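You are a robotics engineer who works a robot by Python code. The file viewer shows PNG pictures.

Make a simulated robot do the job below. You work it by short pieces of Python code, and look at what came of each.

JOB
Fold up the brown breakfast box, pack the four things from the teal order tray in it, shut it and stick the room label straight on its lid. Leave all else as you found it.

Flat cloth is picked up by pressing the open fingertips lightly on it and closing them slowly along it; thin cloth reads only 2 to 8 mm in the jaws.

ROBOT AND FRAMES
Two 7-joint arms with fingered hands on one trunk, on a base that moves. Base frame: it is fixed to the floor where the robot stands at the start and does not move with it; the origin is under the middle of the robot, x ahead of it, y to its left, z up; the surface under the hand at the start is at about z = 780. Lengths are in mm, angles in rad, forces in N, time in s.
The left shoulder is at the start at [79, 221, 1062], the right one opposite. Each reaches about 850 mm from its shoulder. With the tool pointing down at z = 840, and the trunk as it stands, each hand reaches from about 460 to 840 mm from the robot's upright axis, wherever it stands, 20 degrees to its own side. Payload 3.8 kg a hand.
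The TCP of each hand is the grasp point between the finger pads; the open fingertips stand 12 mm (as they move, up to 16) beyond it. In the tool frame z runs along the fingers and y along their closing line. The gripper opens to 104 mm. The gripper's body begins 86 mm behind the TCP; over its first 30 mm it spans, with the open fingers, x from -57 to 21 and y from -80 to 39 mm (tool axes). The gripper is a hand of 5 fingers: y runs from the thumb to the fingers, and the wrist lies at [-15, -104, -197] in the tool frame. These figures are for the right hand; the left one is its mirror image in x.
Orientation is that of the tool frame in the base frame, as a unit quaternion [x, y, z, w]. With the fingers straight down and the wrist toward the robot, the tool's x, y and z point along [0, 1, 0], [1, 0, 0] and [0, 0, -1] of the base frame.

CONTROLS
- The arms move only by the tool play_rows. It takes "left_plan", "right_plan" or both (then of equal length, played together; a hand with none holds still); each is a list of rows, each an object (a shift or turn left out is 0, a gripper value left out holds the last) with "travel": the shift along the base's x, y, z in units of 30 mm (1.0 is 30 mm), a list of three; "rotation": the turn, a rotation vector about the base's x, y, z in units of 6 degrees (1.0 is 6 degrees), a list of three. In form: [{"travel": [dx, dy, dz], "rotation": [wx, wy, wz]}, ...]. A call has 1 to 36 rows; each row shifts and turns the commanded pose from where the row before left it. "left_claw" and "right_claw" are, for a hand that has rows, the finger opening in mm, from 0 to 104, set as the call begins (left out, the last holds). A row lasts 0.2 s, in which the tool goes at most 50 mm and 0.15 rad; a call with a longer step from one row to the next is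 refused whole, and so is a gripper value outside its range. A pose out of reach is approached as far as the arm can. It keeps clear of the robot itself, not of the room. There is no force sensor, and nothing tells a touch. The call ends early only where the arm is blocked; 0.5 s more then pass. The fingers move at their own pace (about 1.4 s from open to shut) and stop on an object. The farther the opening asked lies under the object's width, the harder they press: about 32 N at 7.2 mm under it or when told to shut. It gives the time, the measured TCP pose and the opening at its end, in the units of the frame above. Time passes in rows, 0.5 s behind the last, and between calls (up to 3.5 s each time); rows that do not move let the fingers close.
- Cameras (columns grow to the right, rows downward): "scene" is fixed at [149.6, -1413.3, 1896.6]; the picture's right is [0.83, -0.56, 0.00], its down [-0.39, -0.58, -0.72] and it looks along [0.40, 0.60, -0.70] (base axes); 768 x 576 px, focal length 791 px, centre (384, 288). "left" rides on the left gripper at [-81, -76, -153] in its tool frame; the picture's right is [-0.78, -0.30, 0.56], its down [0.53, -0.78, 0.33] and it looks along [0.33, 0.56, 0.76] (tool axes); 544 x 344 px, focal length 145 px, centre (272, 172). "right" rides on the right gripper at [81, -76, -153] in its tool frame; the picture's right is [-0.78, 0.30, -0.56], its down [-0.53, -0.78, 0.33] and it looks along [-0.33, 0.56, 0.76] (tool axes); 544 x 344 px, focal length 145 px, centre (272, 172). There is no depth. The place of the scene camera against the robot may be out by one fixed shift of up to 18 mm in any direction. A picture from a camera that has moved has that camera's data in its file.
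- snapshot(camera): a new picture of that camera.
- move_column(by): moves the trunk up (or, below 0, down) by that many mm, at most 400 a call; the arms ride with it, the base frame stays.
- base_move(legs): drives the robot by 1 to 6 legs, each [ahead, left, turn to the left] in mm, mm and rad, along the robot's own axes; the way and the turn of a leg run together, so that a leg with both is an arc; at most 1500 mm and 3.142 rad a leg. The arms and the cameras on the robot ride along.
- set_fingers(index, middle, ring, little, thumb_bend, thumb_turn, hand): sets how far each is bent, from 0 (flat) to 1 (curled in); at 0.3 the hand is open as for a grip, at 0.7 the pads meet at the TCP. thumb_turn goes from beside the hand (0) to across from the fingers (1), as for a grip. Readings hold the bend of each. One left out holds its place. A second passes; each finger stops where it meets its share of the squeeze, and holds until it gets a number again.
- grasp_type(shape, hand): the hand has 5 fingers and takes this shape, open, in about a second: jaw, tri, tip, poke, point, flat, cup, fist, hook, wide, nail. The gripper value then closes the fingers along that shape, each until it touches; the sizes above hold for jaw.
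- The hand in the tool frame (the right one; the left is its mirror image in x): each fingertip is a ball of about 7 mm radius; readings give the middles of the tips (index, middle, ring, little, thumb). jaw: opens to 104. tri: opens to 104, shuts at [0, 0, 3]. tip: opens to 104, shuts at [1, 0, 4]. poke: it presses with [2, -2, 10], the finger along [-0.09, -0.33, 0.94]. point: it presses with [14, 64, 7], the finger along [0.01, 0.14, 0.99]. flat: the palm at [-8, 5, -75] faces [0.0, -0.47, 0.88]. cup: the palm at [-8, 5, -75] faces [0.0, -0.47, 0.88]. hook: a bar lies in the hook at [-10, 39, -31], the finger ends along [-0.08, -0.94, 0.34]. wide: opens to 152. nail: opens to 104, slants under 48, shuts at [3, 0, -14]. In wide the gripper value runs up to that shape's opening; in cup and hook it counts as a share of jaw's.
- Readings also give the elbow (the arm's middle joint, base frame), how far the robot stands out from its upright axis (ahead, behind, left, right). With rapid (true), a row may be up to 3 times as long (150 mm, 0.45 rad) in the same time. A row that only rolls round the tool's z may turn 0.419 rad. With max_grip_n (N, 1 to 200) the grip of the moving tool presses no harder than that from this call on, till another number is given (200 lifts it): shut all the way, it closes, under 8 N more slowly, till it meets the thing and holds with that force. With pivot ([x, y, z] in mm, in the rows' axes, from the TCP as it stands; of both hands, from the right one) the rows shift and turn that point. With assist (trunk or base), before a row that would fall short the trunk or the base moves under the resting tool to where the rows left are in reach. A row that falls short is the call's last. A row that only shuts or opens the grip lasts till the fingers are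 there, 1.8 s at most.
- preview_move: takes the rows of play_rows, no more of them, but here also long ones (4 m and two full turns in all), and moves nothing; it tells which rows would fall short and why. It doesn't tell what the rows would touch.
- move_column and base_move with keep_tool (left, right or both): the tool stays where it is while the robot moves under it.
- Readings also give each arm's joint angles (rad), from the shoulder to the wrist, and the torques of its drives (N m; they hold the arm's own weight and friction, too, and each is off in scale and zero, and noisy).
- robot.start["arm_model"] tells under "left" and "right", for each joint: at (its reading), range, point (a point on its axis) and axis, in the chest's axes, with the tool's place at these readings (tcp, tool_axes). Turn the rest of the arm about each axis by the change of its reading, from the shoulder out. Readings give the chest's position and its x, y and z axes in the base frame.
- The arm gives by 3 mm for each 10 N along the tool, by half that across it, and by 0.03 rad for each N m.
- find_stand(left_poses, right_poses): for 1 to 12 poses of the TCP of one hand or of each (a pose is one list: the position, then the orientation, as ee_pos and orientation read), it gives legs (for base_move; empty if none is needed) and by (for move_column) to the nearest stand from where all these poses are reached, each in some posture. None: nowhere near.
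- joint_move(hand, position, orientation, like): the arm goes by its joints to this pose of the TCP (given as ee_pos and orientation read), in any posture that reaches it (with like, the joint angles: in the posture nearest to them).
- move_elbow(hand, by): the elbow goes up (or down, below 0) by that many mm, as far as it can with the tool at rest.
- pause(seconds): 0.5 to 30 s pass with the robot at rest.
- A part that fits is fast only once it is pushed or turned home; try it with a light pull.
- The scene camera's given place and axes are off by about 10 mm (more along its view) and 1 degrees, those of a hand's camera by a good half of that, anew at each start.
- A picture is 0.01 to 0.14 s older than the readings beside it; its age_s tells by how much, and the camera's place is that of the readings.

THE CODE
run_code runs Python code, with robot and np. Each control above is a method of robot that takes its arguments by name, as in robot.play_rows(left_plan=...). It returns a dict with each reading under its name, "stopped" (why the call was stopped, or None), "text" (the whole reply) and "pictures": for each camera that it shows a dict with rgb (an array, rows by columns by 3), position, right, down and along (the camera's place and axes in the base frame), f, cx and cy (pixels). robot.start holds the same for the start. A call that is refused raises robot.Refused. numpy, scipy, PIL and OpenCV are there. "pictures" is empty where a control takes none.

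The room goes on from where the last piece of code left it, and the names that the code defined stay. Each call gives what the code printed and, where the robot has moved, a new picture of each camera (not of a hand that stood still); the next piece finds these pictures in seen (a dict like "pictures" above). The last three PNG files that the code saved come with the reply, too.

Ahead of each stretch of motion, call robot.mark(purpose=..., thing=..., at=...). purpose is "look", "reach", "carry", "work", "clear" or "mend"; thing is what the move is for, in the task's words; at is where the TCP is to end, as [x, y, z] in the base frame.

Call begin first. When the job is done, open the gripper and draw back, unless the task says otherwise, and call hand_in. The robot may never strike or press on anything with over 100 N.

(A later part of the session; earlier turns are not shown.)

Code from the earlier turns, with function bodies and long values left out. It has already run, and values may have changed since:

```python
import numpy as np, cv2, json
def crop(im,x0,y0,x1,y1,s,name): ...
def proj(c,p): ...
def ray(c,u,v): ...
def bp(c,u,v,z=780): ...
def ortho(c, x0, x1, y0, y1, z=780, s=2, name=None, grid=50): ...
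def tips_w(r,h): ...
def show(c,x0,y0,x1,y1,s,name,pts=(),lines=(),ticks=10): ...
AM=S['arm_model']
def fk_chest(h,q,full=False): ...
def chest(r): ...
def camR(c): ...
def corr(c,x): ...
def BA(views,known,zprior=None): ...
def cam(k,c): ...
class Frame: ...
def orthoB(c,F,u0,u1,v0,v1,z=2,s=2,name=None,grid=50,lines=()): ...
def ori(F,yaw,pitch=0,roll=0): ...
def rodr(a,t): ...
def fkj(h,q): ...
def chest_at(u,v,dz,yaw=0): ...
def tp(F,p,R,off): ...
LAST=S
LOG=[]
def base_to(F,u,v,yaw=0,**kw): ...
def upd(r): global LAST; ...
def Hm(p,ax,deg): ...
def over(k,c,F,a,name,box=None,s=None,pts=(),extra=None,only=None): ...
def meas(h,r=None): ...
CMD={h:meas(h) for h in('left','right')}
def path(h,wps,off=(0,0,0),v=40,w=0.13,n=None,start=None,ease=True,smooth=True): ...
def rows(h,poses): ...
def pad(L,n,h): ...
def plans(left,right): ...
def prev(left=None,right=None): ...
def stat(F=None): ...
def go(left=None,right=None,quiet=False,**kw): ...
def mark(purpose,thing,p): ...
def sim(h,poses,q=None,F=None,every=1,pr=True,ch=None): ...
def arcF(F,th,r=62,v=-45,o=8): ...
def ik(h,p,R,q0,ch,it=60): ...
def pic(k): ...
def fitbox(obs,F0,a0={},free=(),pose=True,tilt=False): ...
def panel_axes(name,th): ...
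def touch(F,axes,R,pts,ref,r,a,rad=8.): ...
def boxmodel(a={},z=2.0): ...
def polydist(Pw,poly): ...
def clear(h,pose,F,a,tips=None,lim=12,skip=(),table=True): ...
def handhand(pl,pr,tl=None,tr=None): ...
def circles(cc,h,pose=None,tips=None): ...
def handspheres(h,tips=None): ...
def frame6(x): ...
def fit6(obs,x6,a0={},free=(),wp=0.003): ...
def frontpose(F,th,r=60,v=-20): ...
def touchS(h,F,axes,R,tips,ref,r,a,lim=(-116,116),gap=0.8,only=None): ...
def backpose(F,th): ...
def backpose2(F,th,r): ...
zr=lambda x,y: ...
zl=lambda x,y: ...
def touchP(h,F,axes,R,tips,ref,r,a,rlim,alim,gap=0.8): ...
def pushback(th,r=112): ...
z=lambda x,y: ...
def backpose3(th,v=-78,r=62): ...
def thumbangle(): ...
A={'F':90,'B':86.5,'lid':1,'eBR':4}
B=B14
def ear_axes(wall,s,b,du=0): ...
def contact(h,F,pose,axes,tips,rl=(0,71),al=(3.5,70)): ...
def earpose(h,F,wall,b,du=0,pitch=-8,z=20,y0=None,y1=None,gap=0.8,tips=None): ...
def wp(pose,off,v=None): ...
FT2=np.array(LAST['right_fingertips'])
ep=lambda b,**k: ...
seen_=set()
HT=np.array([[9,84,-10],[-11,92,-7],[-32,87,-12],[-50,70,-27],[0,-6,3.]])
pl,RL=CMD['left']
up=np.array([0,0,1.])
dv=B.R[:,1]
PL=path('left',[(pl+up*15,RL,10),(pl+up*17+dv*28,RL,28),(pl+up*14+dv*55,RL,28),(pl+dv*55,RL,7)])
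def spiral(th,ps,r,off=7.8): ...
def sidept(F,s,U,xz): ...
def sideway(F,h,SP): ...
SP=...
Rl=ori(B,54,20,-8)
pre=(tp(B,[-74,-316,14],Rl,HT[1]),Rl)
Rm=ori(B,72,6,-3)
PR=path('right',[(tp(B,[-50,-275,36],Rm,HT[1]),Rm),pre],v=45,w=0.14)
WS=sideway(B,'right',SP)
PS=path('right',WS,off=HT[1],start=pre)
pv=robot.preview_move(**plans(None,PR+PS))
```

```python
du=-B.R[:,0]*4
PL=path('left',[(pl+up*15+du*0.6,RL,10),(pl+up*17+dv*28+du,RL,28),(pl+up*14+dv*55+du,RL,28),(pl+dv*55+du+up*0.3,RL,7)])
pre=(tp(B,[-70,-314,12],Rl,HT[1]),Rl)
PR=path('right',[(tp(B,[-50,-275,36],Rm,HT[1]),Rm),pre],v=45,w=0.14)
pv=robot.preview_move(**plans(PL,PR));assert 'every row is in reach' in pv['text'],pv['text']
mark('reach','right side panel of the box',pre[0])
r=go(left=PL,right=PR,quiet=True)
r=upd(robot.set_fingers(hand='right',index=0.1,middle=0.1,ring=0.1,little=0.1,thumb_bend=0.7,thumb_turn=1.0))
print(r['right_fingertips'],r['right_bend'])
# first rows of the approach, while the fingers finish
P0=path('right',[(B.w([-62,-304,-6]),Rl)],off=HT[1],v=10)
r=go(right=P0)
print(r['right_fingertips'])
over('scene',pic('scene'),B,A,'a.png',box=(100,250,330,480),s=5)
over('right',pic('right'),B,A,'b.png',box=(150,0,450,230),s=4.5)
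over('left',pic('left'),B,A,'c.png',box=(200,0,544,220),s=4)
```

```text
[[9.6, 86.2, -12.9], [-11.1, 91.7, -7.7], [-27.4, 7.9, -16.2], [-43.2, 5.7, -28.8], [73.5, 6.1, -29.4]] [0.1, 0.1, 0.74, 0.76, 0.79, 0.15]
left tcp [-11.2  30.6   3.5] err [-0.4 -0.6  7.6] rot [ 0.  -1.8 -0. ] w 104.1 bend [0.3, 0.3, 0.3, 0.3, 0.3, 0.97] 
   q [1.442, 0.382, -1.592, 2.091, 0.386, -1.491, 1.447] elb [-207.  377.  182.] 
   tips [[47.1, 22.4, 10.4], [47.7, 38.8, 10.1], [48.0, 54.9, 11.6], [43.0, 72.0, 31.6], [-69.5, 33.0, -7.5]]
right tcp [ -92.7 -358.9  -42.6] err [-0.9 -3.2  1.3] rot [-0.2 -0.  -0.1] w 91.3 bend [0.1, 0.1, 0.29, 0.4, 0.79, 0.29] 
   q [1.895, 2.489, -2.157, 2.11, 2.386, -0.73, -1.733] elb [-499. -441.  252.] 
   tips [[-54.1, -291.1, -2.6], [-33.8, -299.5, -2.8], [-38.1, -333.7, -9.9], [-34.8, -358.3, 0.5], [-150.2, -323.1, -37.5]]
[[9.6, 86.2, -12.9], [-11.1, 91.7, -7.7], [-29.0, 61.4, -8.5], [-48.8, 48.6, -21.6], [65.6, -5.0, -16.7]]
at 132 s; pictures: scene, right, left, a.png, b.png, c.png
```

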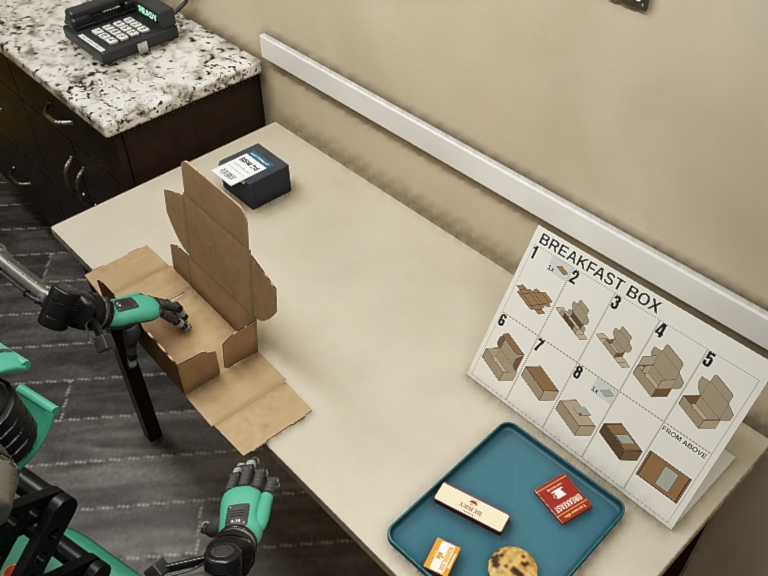

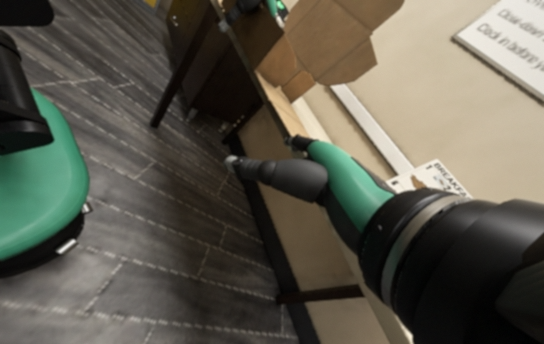

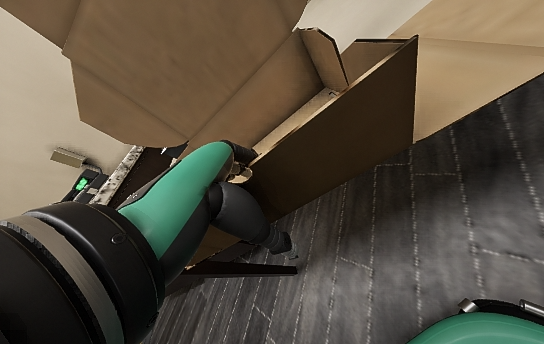

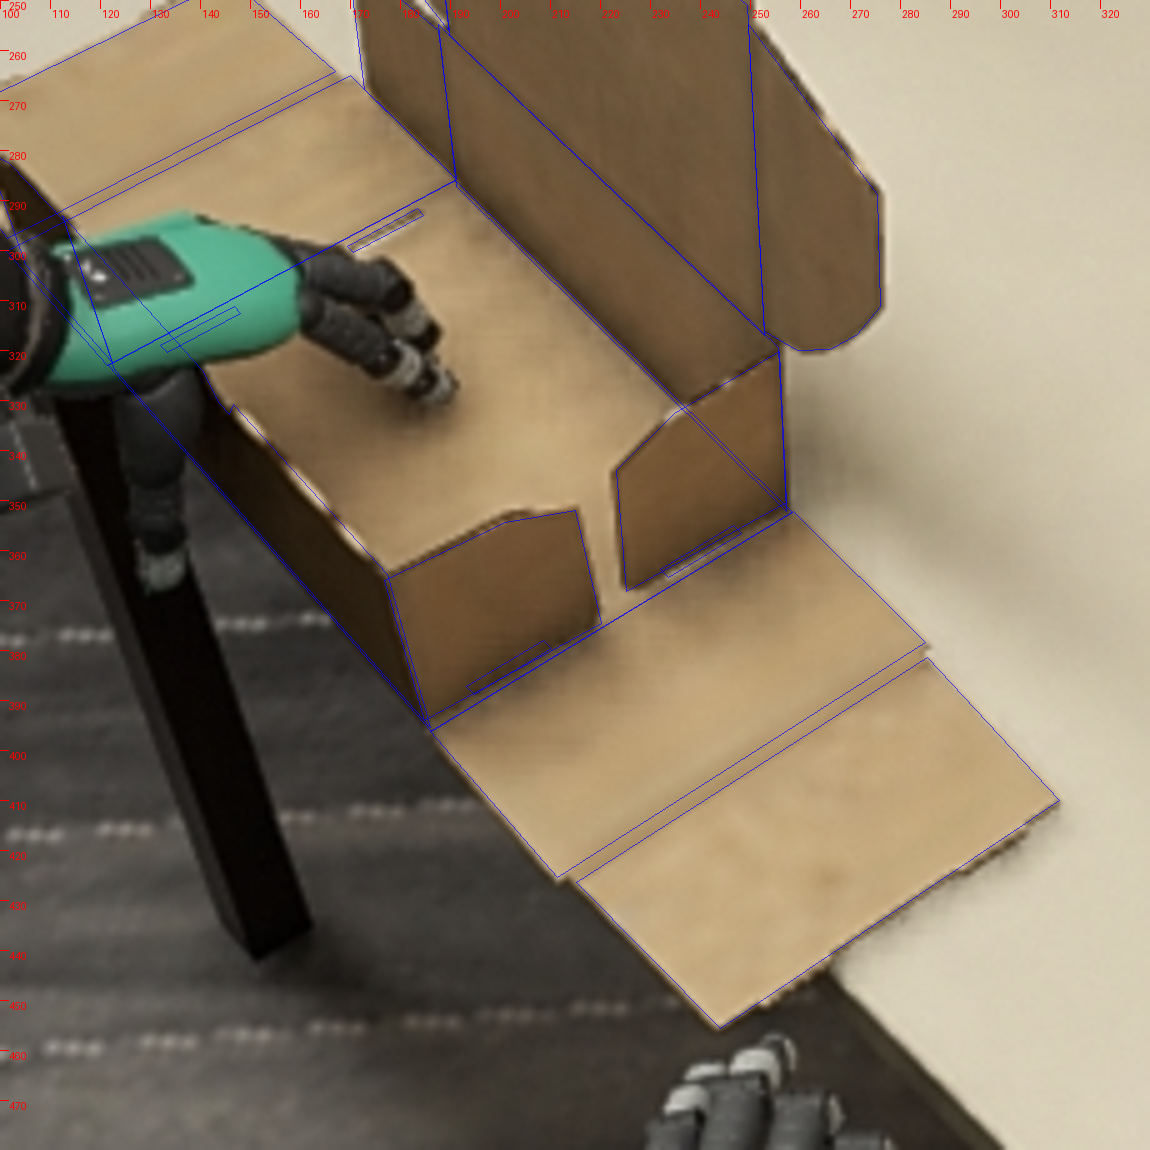

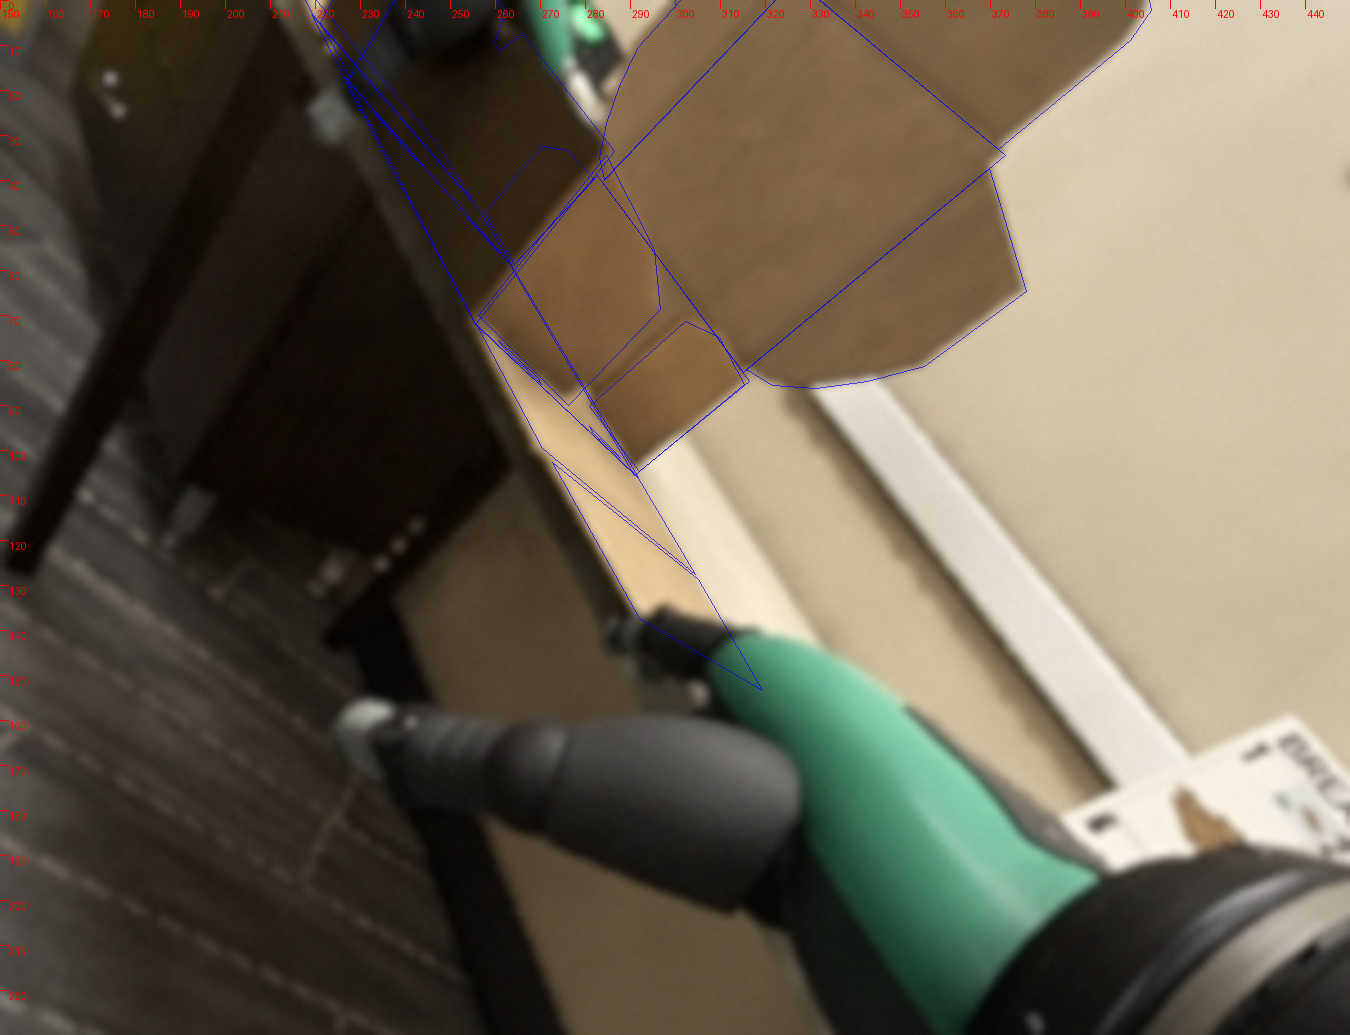

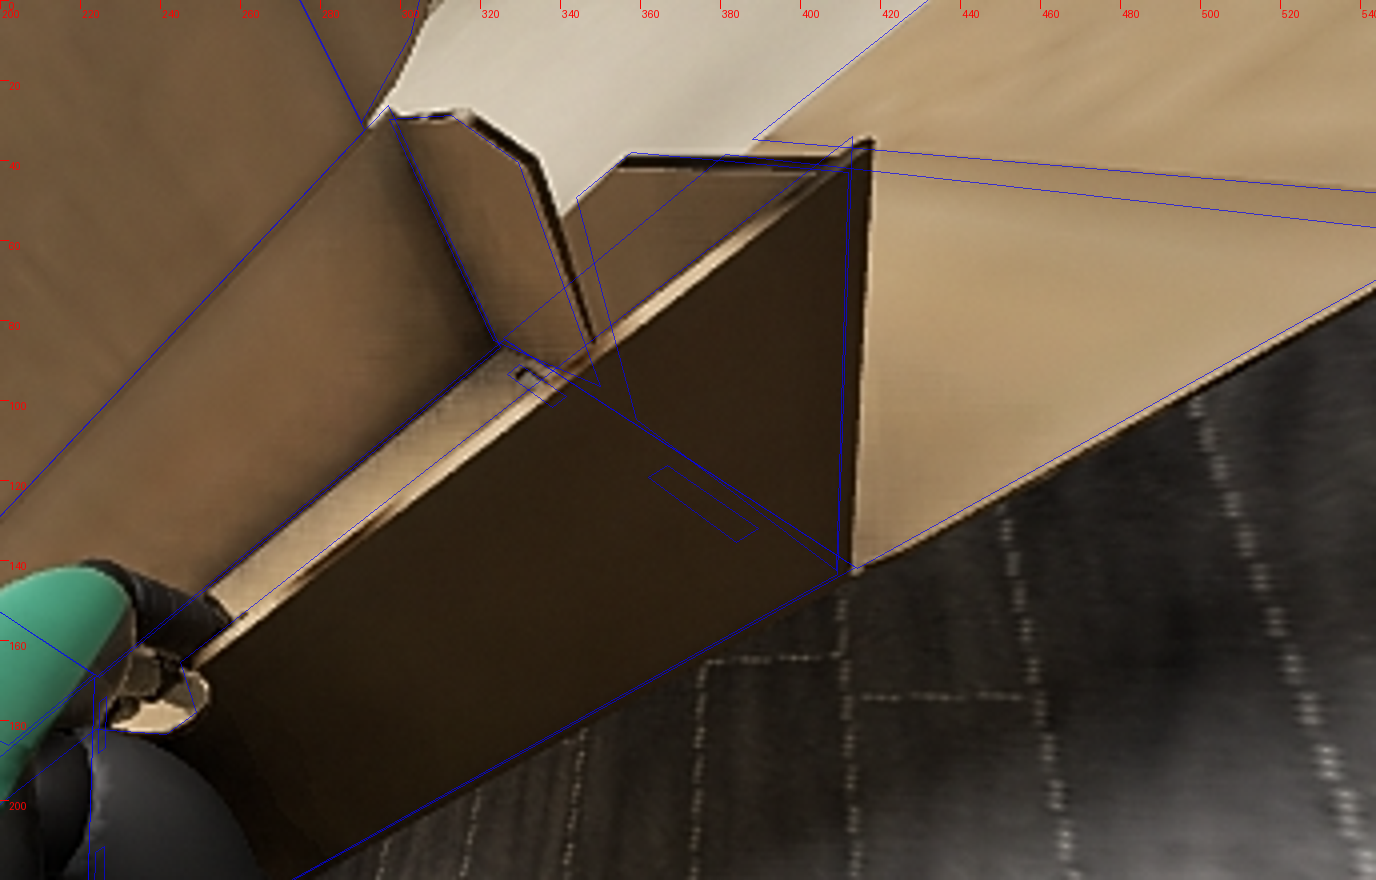

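```python
r=robot.snapshot(camera='right');print(r['text'][:1500]);print(r.keys())
```

```text
taken
dict_keys(['stopped', 'text', 'taken', 'pictures'])
at 132 s; pictures: none, as the robot has not moved
```

```python
cr=robot.snapshot(camera='right')['pictures']['right'];cs=robot.snapshot(camera='scene')['pictures']['scene']
p,R=meas('right')
show(cam('right',cr),150,60,450,280,4,'a.png',pts=list(p+HT@R.T))
show(cam('scene',cs),170,420,330,576,6,'b.png',pts=list(p+HT@R.T))
r=robot.preview_move(right_plan=[{"travel":[0,0,0]}]);print(r['text']);print({k:v for k,v in r.items() if k not in('pictures','text')})
```

```text
every row is in reach
right fingertips at the last pose, as now bent (base frame): [[353.0, -687.0, 777.0], [374.0, -692.0, 777.0], [376.0, -726.0, 770.0], [383.0, -750.0, 781.0], [263.0, -733.0, 742.0]]
{'stopped': None, 'every row is in reach': '', 'right fingertips at the last pose, as now bent (base frame)': [[353.0, -687.0, 777.0], [374.0, -692.0, 777.0], [376.0, -726.0, 770.0], [383.0, -750.0, 781.0], [263.0, -733.0, 742.0]]}
at 132 s; pictures: scene, a.png, b.png
```

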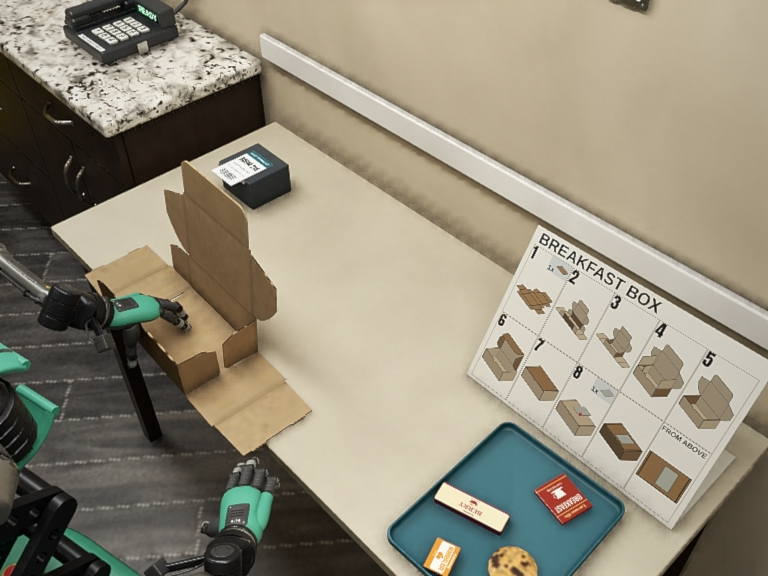

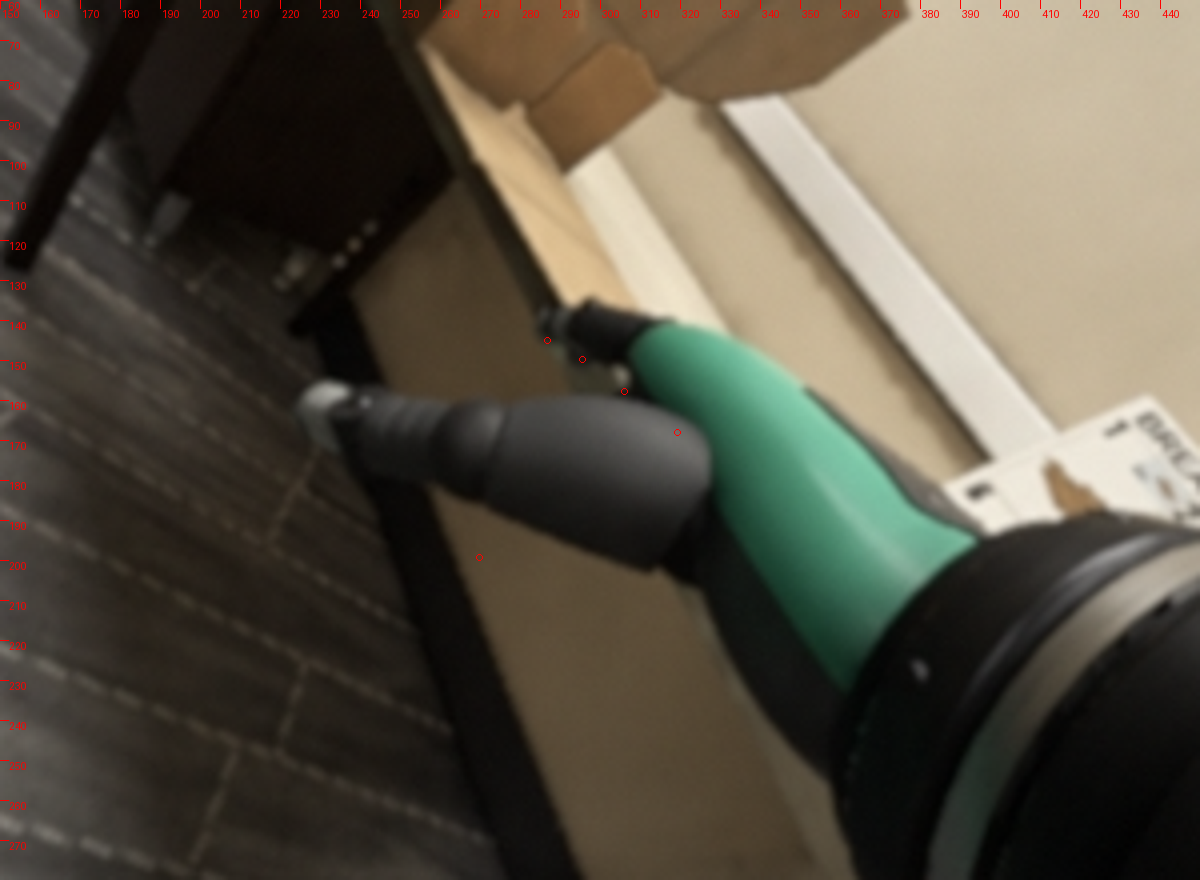

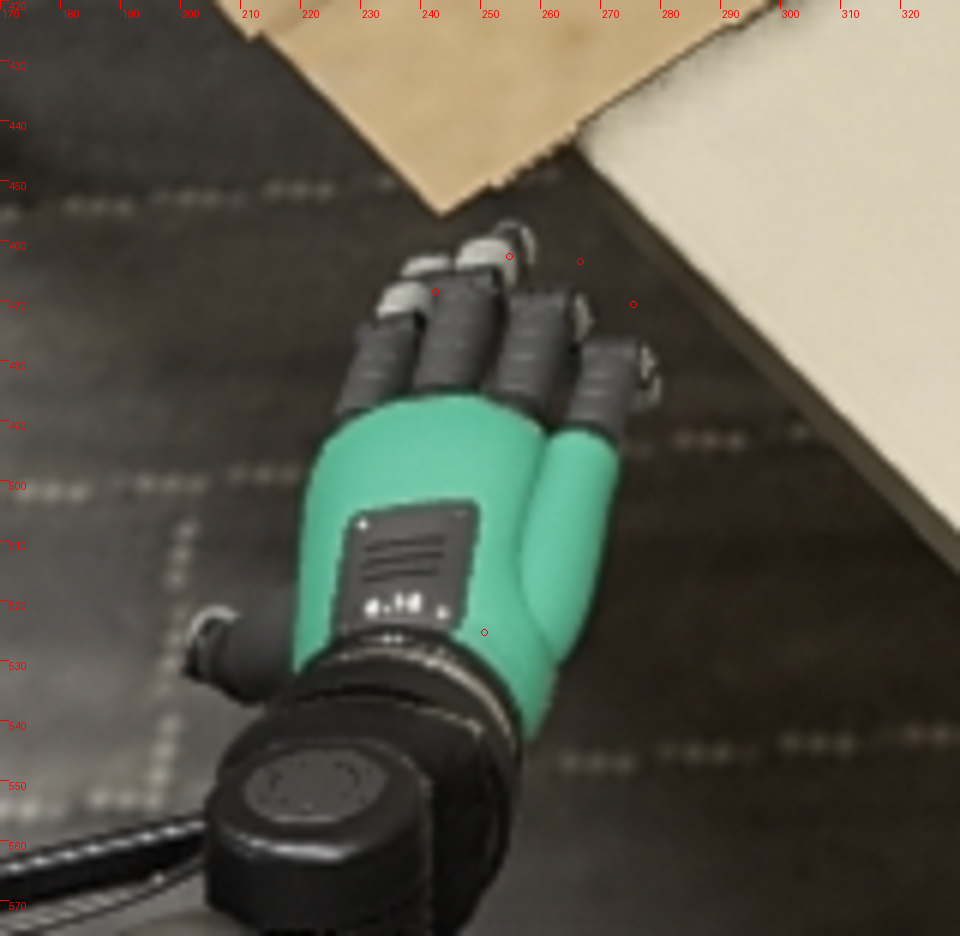

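```python
HT[:2]=np.array(LAST['right_fingertips'])[:2]
SP=[(0,0,88,13,-59,54,20,-8,12),(0,0,74,13,-55,54,20,-8,12),(8,7,72,7.8,-54,56,20,-7,14),(22,21,64,7.8,-50,62,20,-4,20),(42,41,54,7.8,-32,74,21,0,22),(65,43,52,7.8,-12,84,23,0,22),(88,45,54,7.8,0,90,25,0,18),(90,62,61,7.8,3,90,25,0,12)]
WS=sideway(B,'right',SP)
PS=path('right',WS,off=HT[1]);print(len(PS))
pv=robot.preview_move(**plans(None,PS));assert 'every row is in reach' in pv['text'],pv['text']
mark('work','right side wall of the box',PS[-1][0])
r=go(right=PS)
print(r['right_fingertips'])
A.update(OR=90,IR=62,eFR=90,eBR=90)
over('scene',pic('scene'),B,A,'a.png',box=(100,230,330,440),s=5)
over('right',pic('right'),B,A,'b.png',box=(130,0,450,260),s=4.2)
over('left',pic('left'),B,A,'c.png',box=(200,0,544,220),s=4)
```

```text
20
left tcp [-8.2 31.8  4.8] err [2.6 0.6 8.9] rot [ 0.  -1.8  0.1] w 104.1 bend [0.3, 0.3, 0.3, 0.3, 0.3, 0.97] 
   q [1.443, 0.382, -1.592, 2.089, 0.386, -1.491, 1.447] elb [-205.  374.  180.] 
   tips [[50.1, 23.6, 11.7], [50.7, 40.0, 11.4], [51.0, 56.1, 12.9], [46.0, 73.2, 32.9], [-66.5, 34.1, -6.3]]
right tcp [  25.2 -140.7   80.9] err [-1.4 -2.3  0.5] rot [ 0.1 -0.3 -0.3] w 94.4 bend [0.1, 0.11, 0.1, 0.09, 0.75, 0.31] 
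   q [1.817, 1.602, -1.773, 1.958, 2.59, -0.92, -1.433] elb [-248. -477.  277.] 
   tips [[17.9, -69.0, 127.6], [38.1, -61.6, 126.1], [58.1, -69.7, 129.3], [78.9, -91.0, 137.3], [-43.4, -152.1, 92.1]]
[[9.8, 84.5, -12.0], [-10.1, 91.2, -7.1], [-30.4, 85.9, -13.0], [-52.0, 70.7, -28.8], [68.1, -7.8, -16.5]]
at 136 s; pictures: scene, right, a.png, b.png, c.png
```

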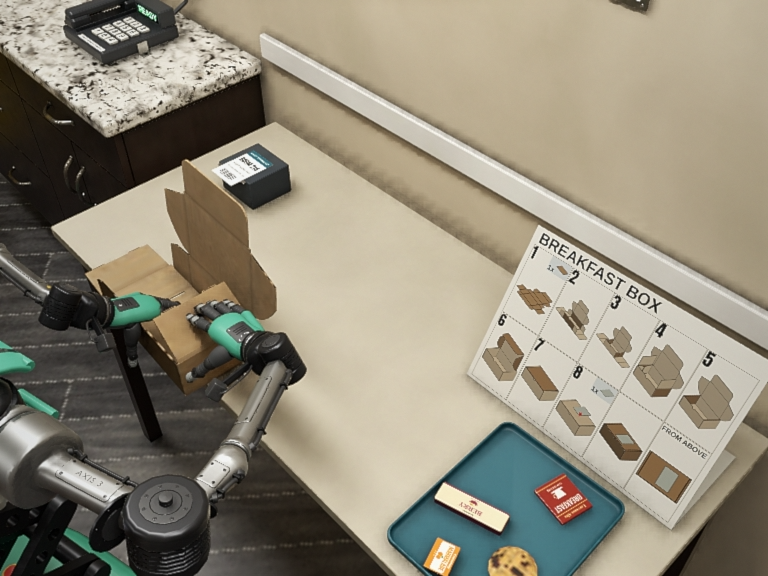

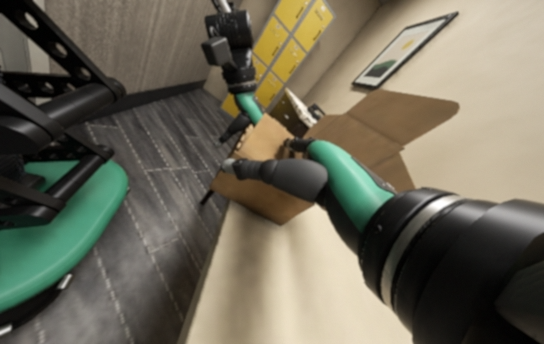

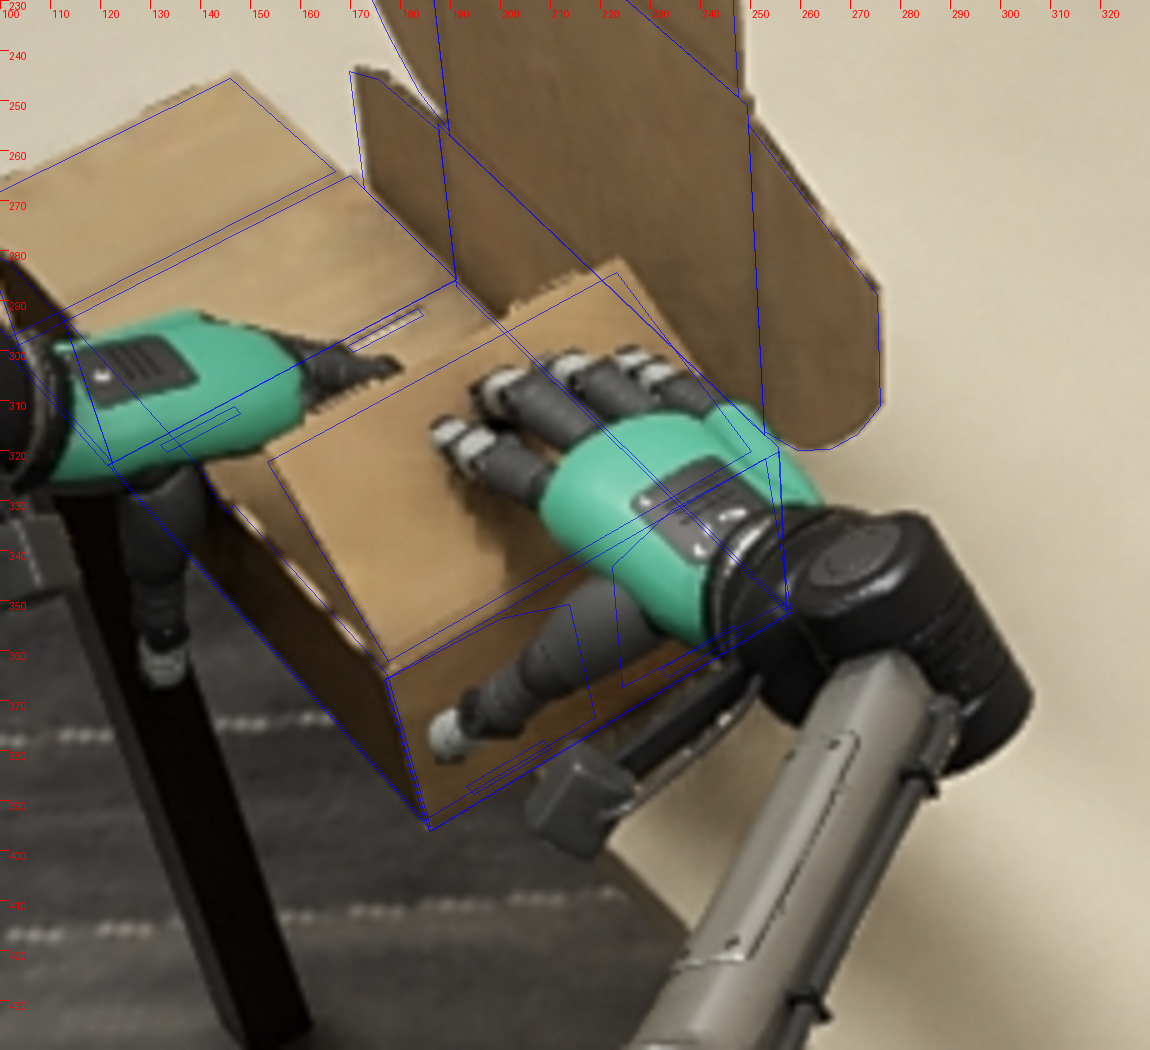

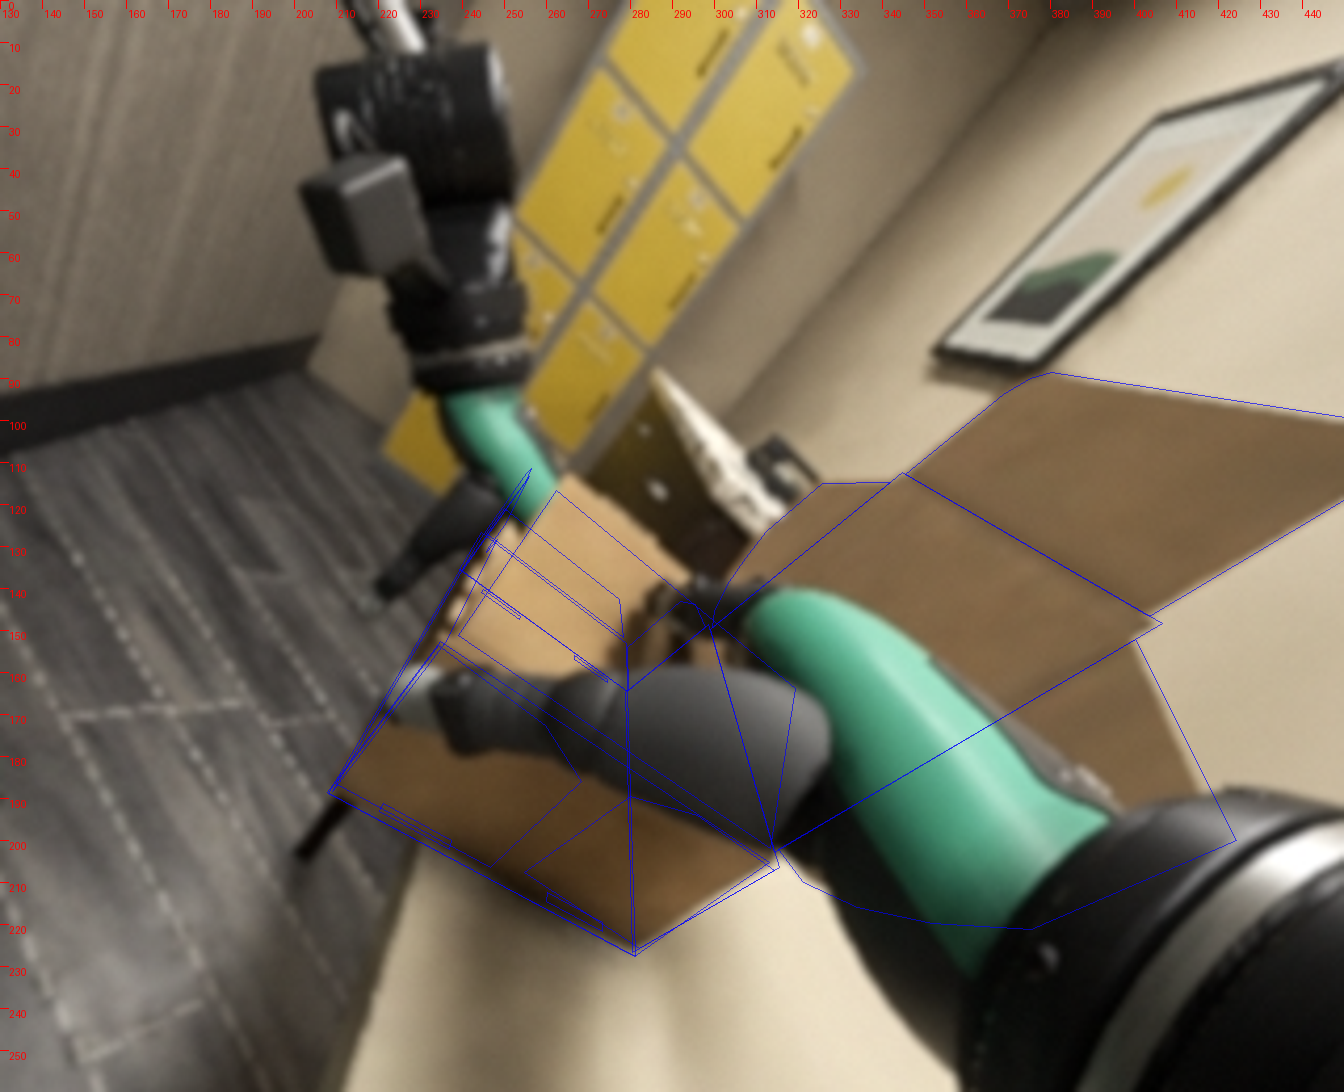

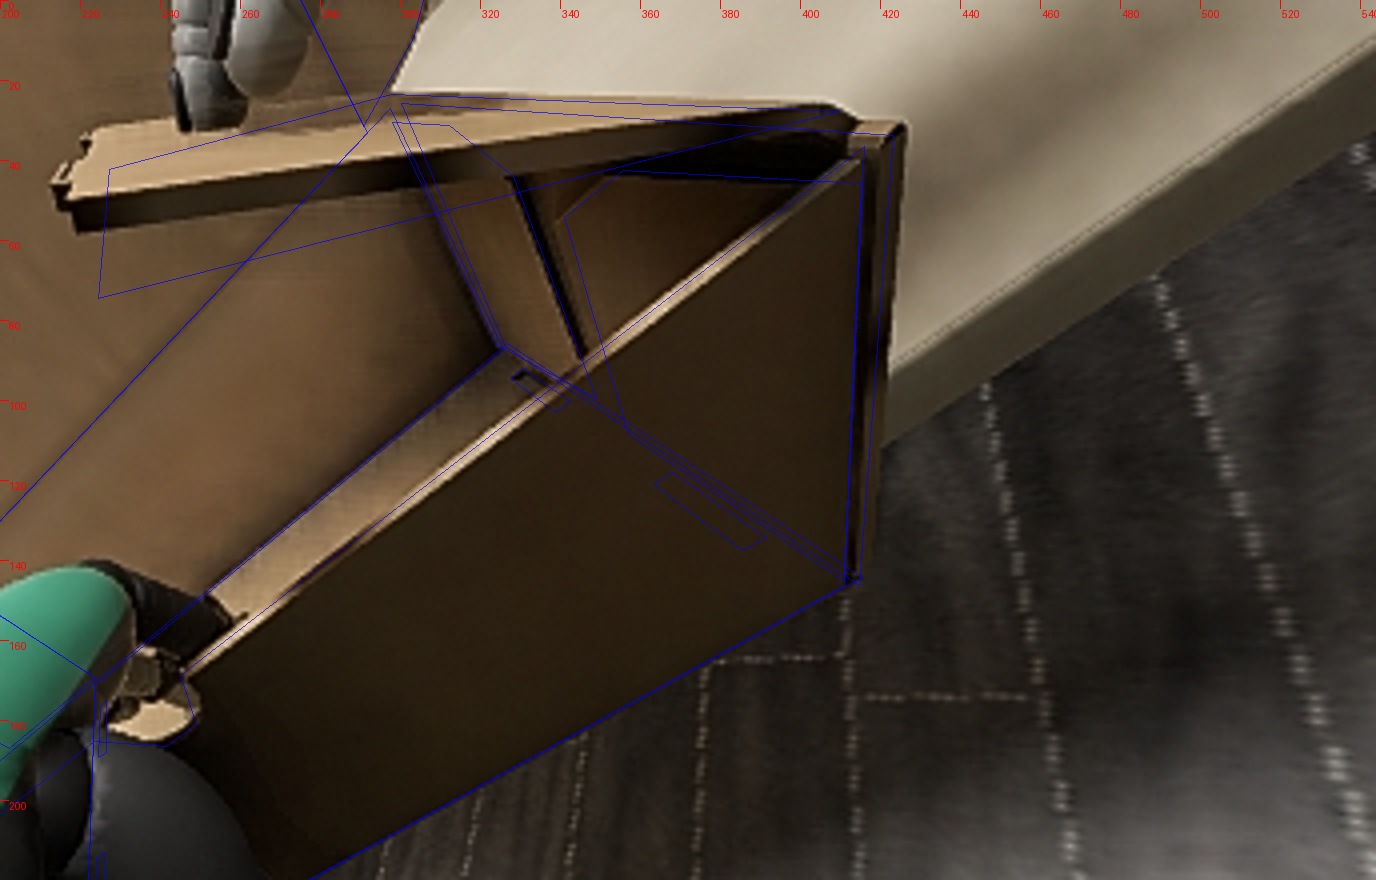

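```python
r=upd(robot.set_fingers(hand='right',thumb_bend=0.7,thumb_turn=1.0))
print(r['text'][:400]);print(r['right_fingertips'],r['right_bend'])
stat(B)
```

```text
time_s: 137.2
left_ee_pos: [348.9, -362.3, 784.6]
left_orientation: [0.661, 0.745, 0.064, 0.056]
left_gripper_width: 104.0
left_shape: jaw
left_bend: [0.3, 0.3, 0.3, 0.3, 0.3, 0.97]
left_fingertips: [[-6.0, 58.9, 3.1], [10.4, 58.8, 3.4], [26.5, 58.8, 1.9], [43.4, 56.6, -18.7], [0.1, -59.4, 1.0]]
left_joint angles: [1.443, 0.382, -1.592, 2.089, 0.384, -1.489, 1.447]
left_joint torques: [8.57, 0.82,
[[10.1, 84.7, -12.1], [-10.1, 91.2, -7.1], [-30.4, 85.9, -13.0], [-52.0, 70.7, -28.8], [68.1, -7.8, -16.5]] [0.1, 0.11, 0.1, 0.09, 0.76, 0.3]
left tcp [-48.5  24.2   3.1] err [2.8 0.6 8.7] rot [ 0.1 -1.8  0.1] w 104.0 bend [0.3, 0.3, 0.3, 0.3, 0.3, 0.97] 
   q [1.443, 0.382, -1.592, 2.089, 0.384, -1.489, 1.447] elb [-257.  359.  179.] 
   tips [[10.0, 18.1, 10.0], [10.1, 34.5, 9.7], [9.8, 50.6, 11.2], [4.2, 67.4, 31.2], [-106.9, 24.5, -8.0]]
right tcp [  -9.  -147.    79.3] err [-0.9 -2.4  0.4] rot [-0.  -0.2 -0.1] w 94.2 bend [0.1, 0.11, 0.1, 0.09, 0.76, 0.3] 
   q [1.817, 1.602, -1.773, 1.958, 2.59, -0.92, -1.433] elb [-271. -492.  276.] 
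   tips [[-19.1, -75.3, 126.0], [1.1, -67.3, 124.3], [21.4, -74.7, 127.5], [42.9, -95.2, 135.5], [-77.2, -160.8, 90.7]]
at 137 s; pictures: scene
```

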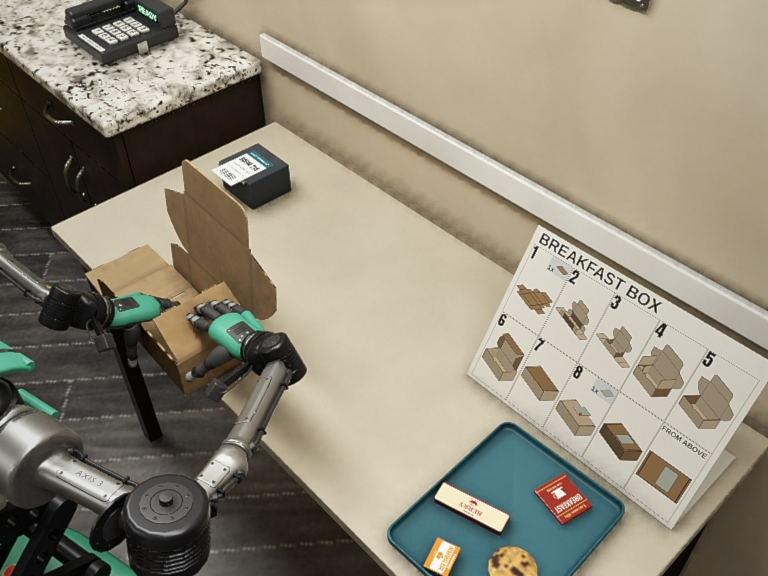

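```python
r=upd(robot.set_fingers(hand='right',thumb_bend=0.35,thumb_turn=1.0))
print(r['right_fingertips'],r['right_bend'],r['right_shape'])
```

```text
[[9.5, 82.9, -11.3], [-10.1, 91.2, -7.1], [-30.4, 85.9, -13.0], [-51.8, 68.0, -26.7], [58.5, -53.1, -10.9]] [0.11, 0.11, 0.1, 0.13, 0.32, 0.63] fingers
at 138 s; pictures: scene, right
```

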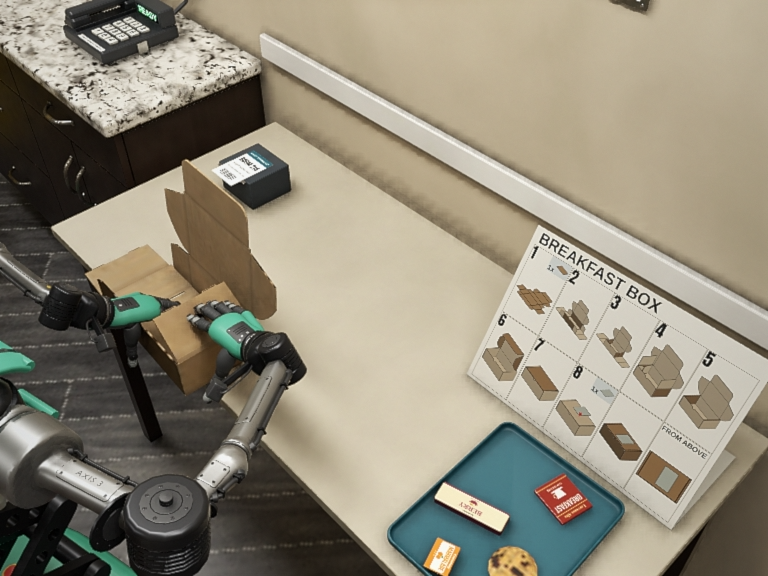

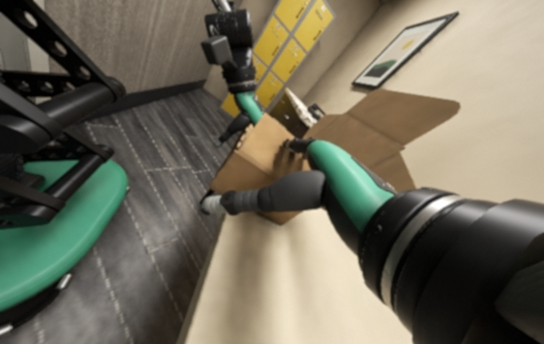

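```python
JR=np.array([[6.2,58.5,3],[-11,59,4],[-28,59.5,0],[-43,57,-19],[0,-8,3.]])
Rj=ori(B,90,25)
# thumb tip (shut) 11 mm outside the wall, 68 high; allow for the arm's 2 mm lag outward
tcp=tp(B,[-6,-118-11+2,68],Rj,JR[4])
print('mid now-shape',B.l(tcp+Rj@HT[1]).round(1),'jaw',B.l(tcp+Rj@JR[1]).round(1),'from',B.l(CMD['right'][0]+Rj@HT[1]).round(1))
P1=path('right',[(tcp,Rj)],v=12);print(len(P1))
print(clear('right',(tcp,Rj),B,dict(A,IR=88),JR,lim=15))
mark('work','right inner panel of the box',tcp)
r=go(right=P1,quiet=True)
r=upd(robot.grasp_type(shape='jaw',hand='right'));print(r['right_fingertips'],r['right_bend'])
A.update(IR=85)
over('scene',pic('scene'),B,A,'a.png',box=(100,230,330,440),s=5)
over('left',pic('left'),B,A,'c.png',box=(200,0,544,220),s=4)
```

```text
mid now-shape [  5.1 -41.2 119.8] jaw [  5.  -65.9  95.4] from [  3.  -64.7 124.7]
4
midT/IR:-2 idxT/IR:-2 thT/OR:0 ringT/IR:2 thT/eFR:3 th/OR:8 idx/IR:10 thT/eBR:13
[[6.1, 61.1, 2.2], [-10.7, 64.2, 2.9], [-27.5, 62.1, -1.1], [-44.3, 58.4, -20.3], [1.1, -58.5, 2.0]] [0.29, 0.27, 0.28, 0.28, 0.33, 0.98]
at 141 s; pictures: scene, right, a.png, c.png
```

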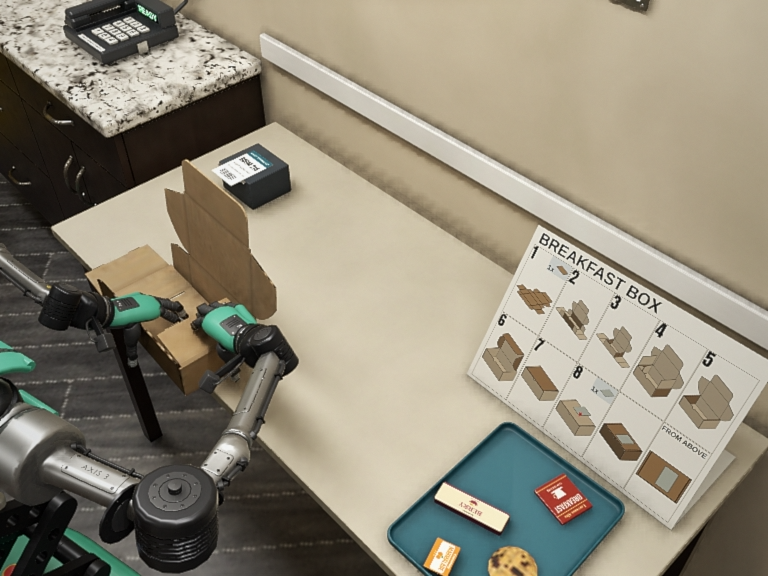

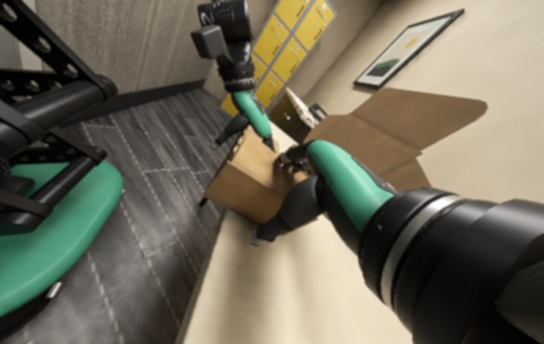

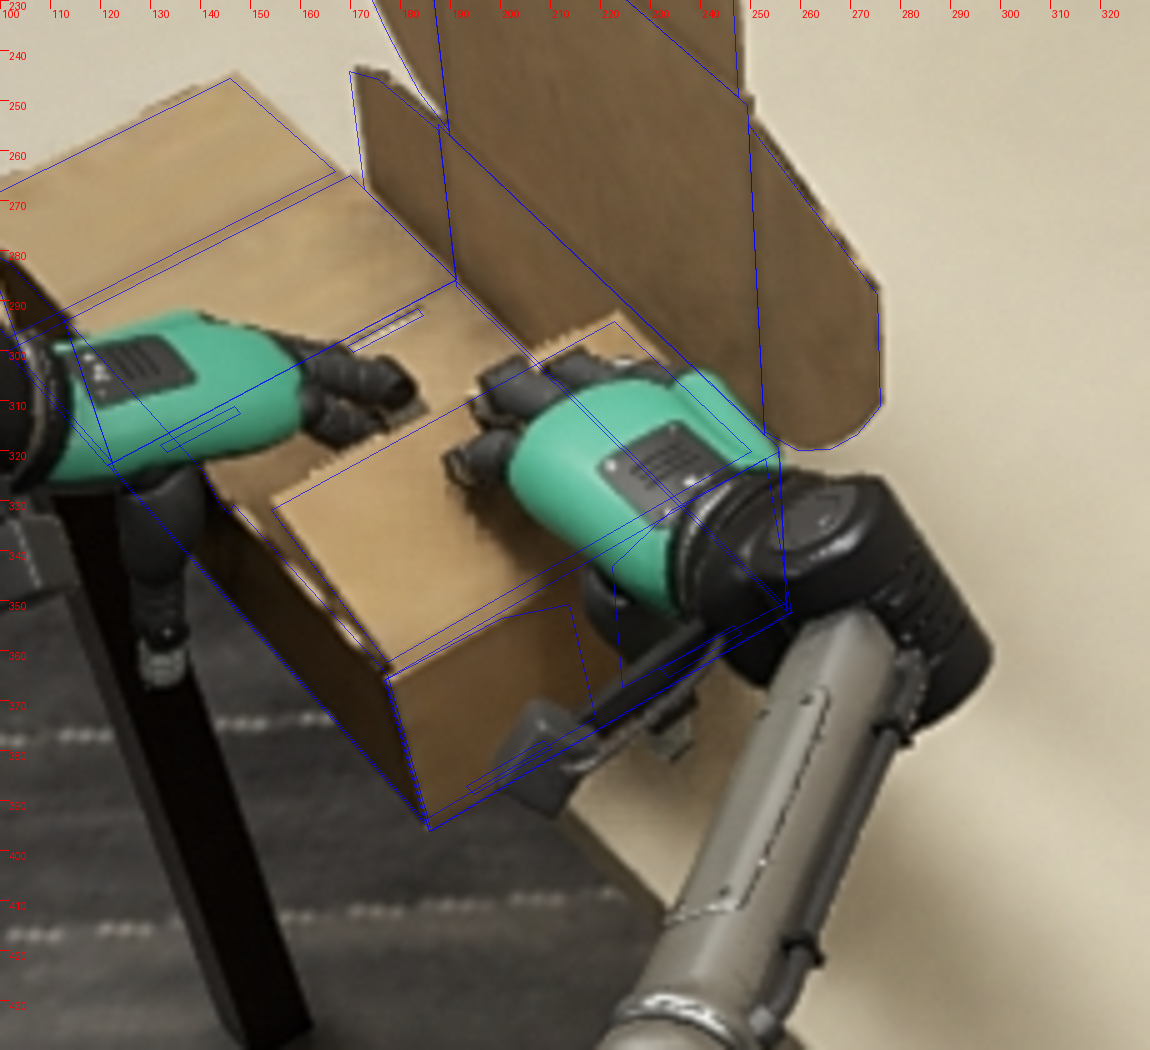

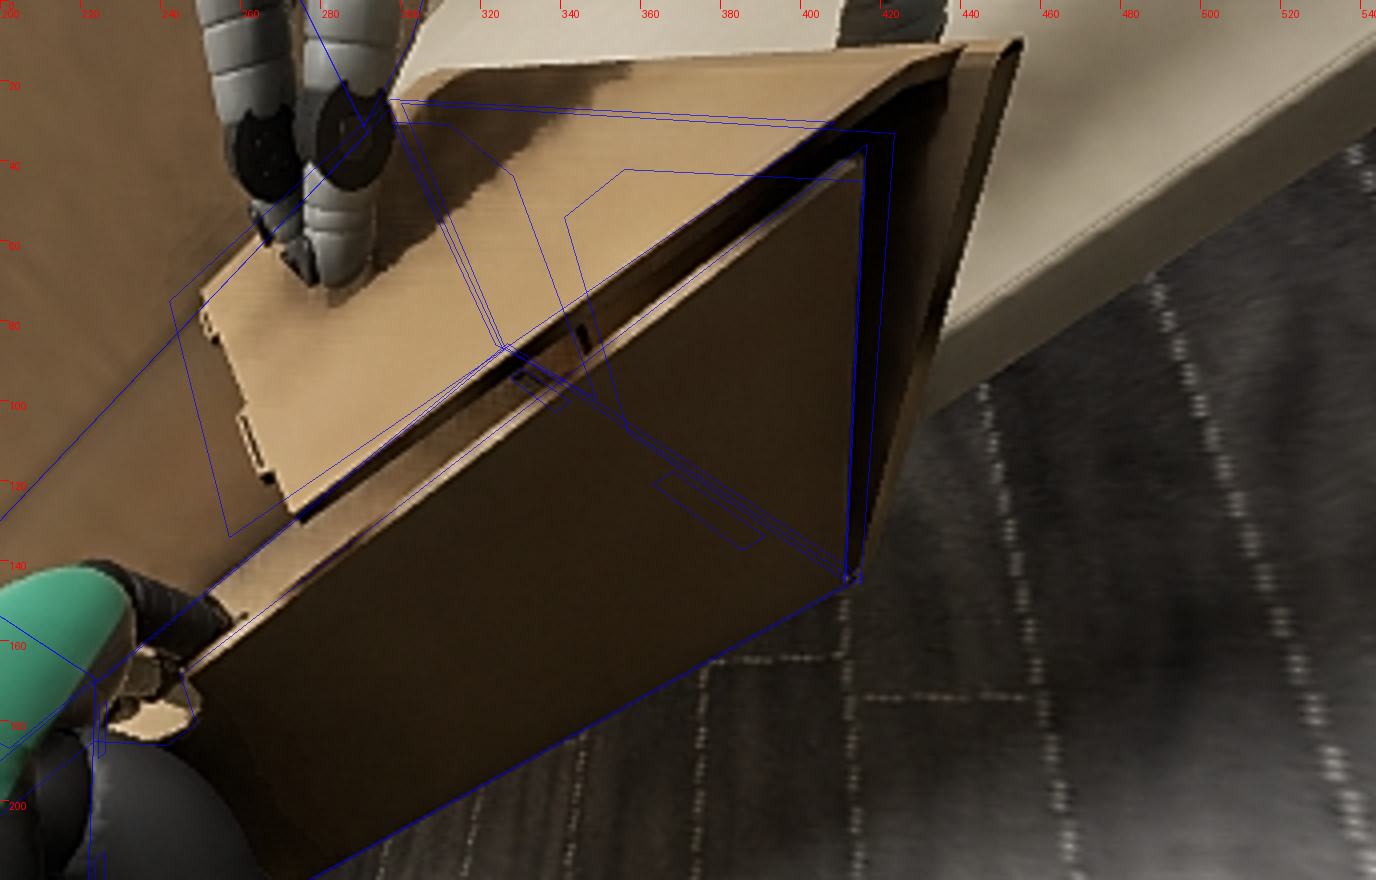

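```python
r=upd(robot.set_fingers(hand='right',thumb_bend=0.7));print(r['right_fingertips'],r['right_bend']);stat(B)
over('left',pic('left'),B,A,'c.png',box=(200,0,544,220),s=4)
```

```text
[[6.3, 58.8, 2.3], [-10.2, 59.1, 3.8], [-26.4, 59.6, 0.1], [-43.1, 56.9, -18.4], [5.4, -5.8, 2.6]] [0.31, 0.29, 0.3, 0.31, 0.72, 0.99]
left tcp [-48.5  24.3   3.2] err [2.8 0.7 8.8] rot [ 0.1 -1.8  0.1] w 103.6 bend [0.3, 0.3, 0.3, 0.3, 0.3, 0.97] 
   q [1.443, 0.382, -1.592, 2.089, 0.386, -1.489, 1.445] elb [-258.  360.  178.] 
   tips [[10.1, 18.2, 10.1], [10.1, 34.6, 9.8], [9.9, 50.7, 11.3], [4.3, 67.5, 31.3], [-106.9, 24.6, -7.9]]
right tcp [  -7.  -122.5   75.4] err [-1.  -1.5  1.3] rot [-0.1 -0.2 -0.3] w 50.4 bend [0.31, 0.29, 0.3, 0.31, 0.72, 0.99] 
   q [1.801, 1.55, -1.77, 1.972, 2.574, -0.855, -1.401] elb [-256. -487.  274.] 
   tips [[-13.2, -68.2, 98.0], [3.3, -67.4, 96.8], [19.5, -68.5, 100.5], [36.1, -78.8, 116.2], [-12.4, -126.7, 70.6]]
at 144 s; pictures: scene, right, c.png
```

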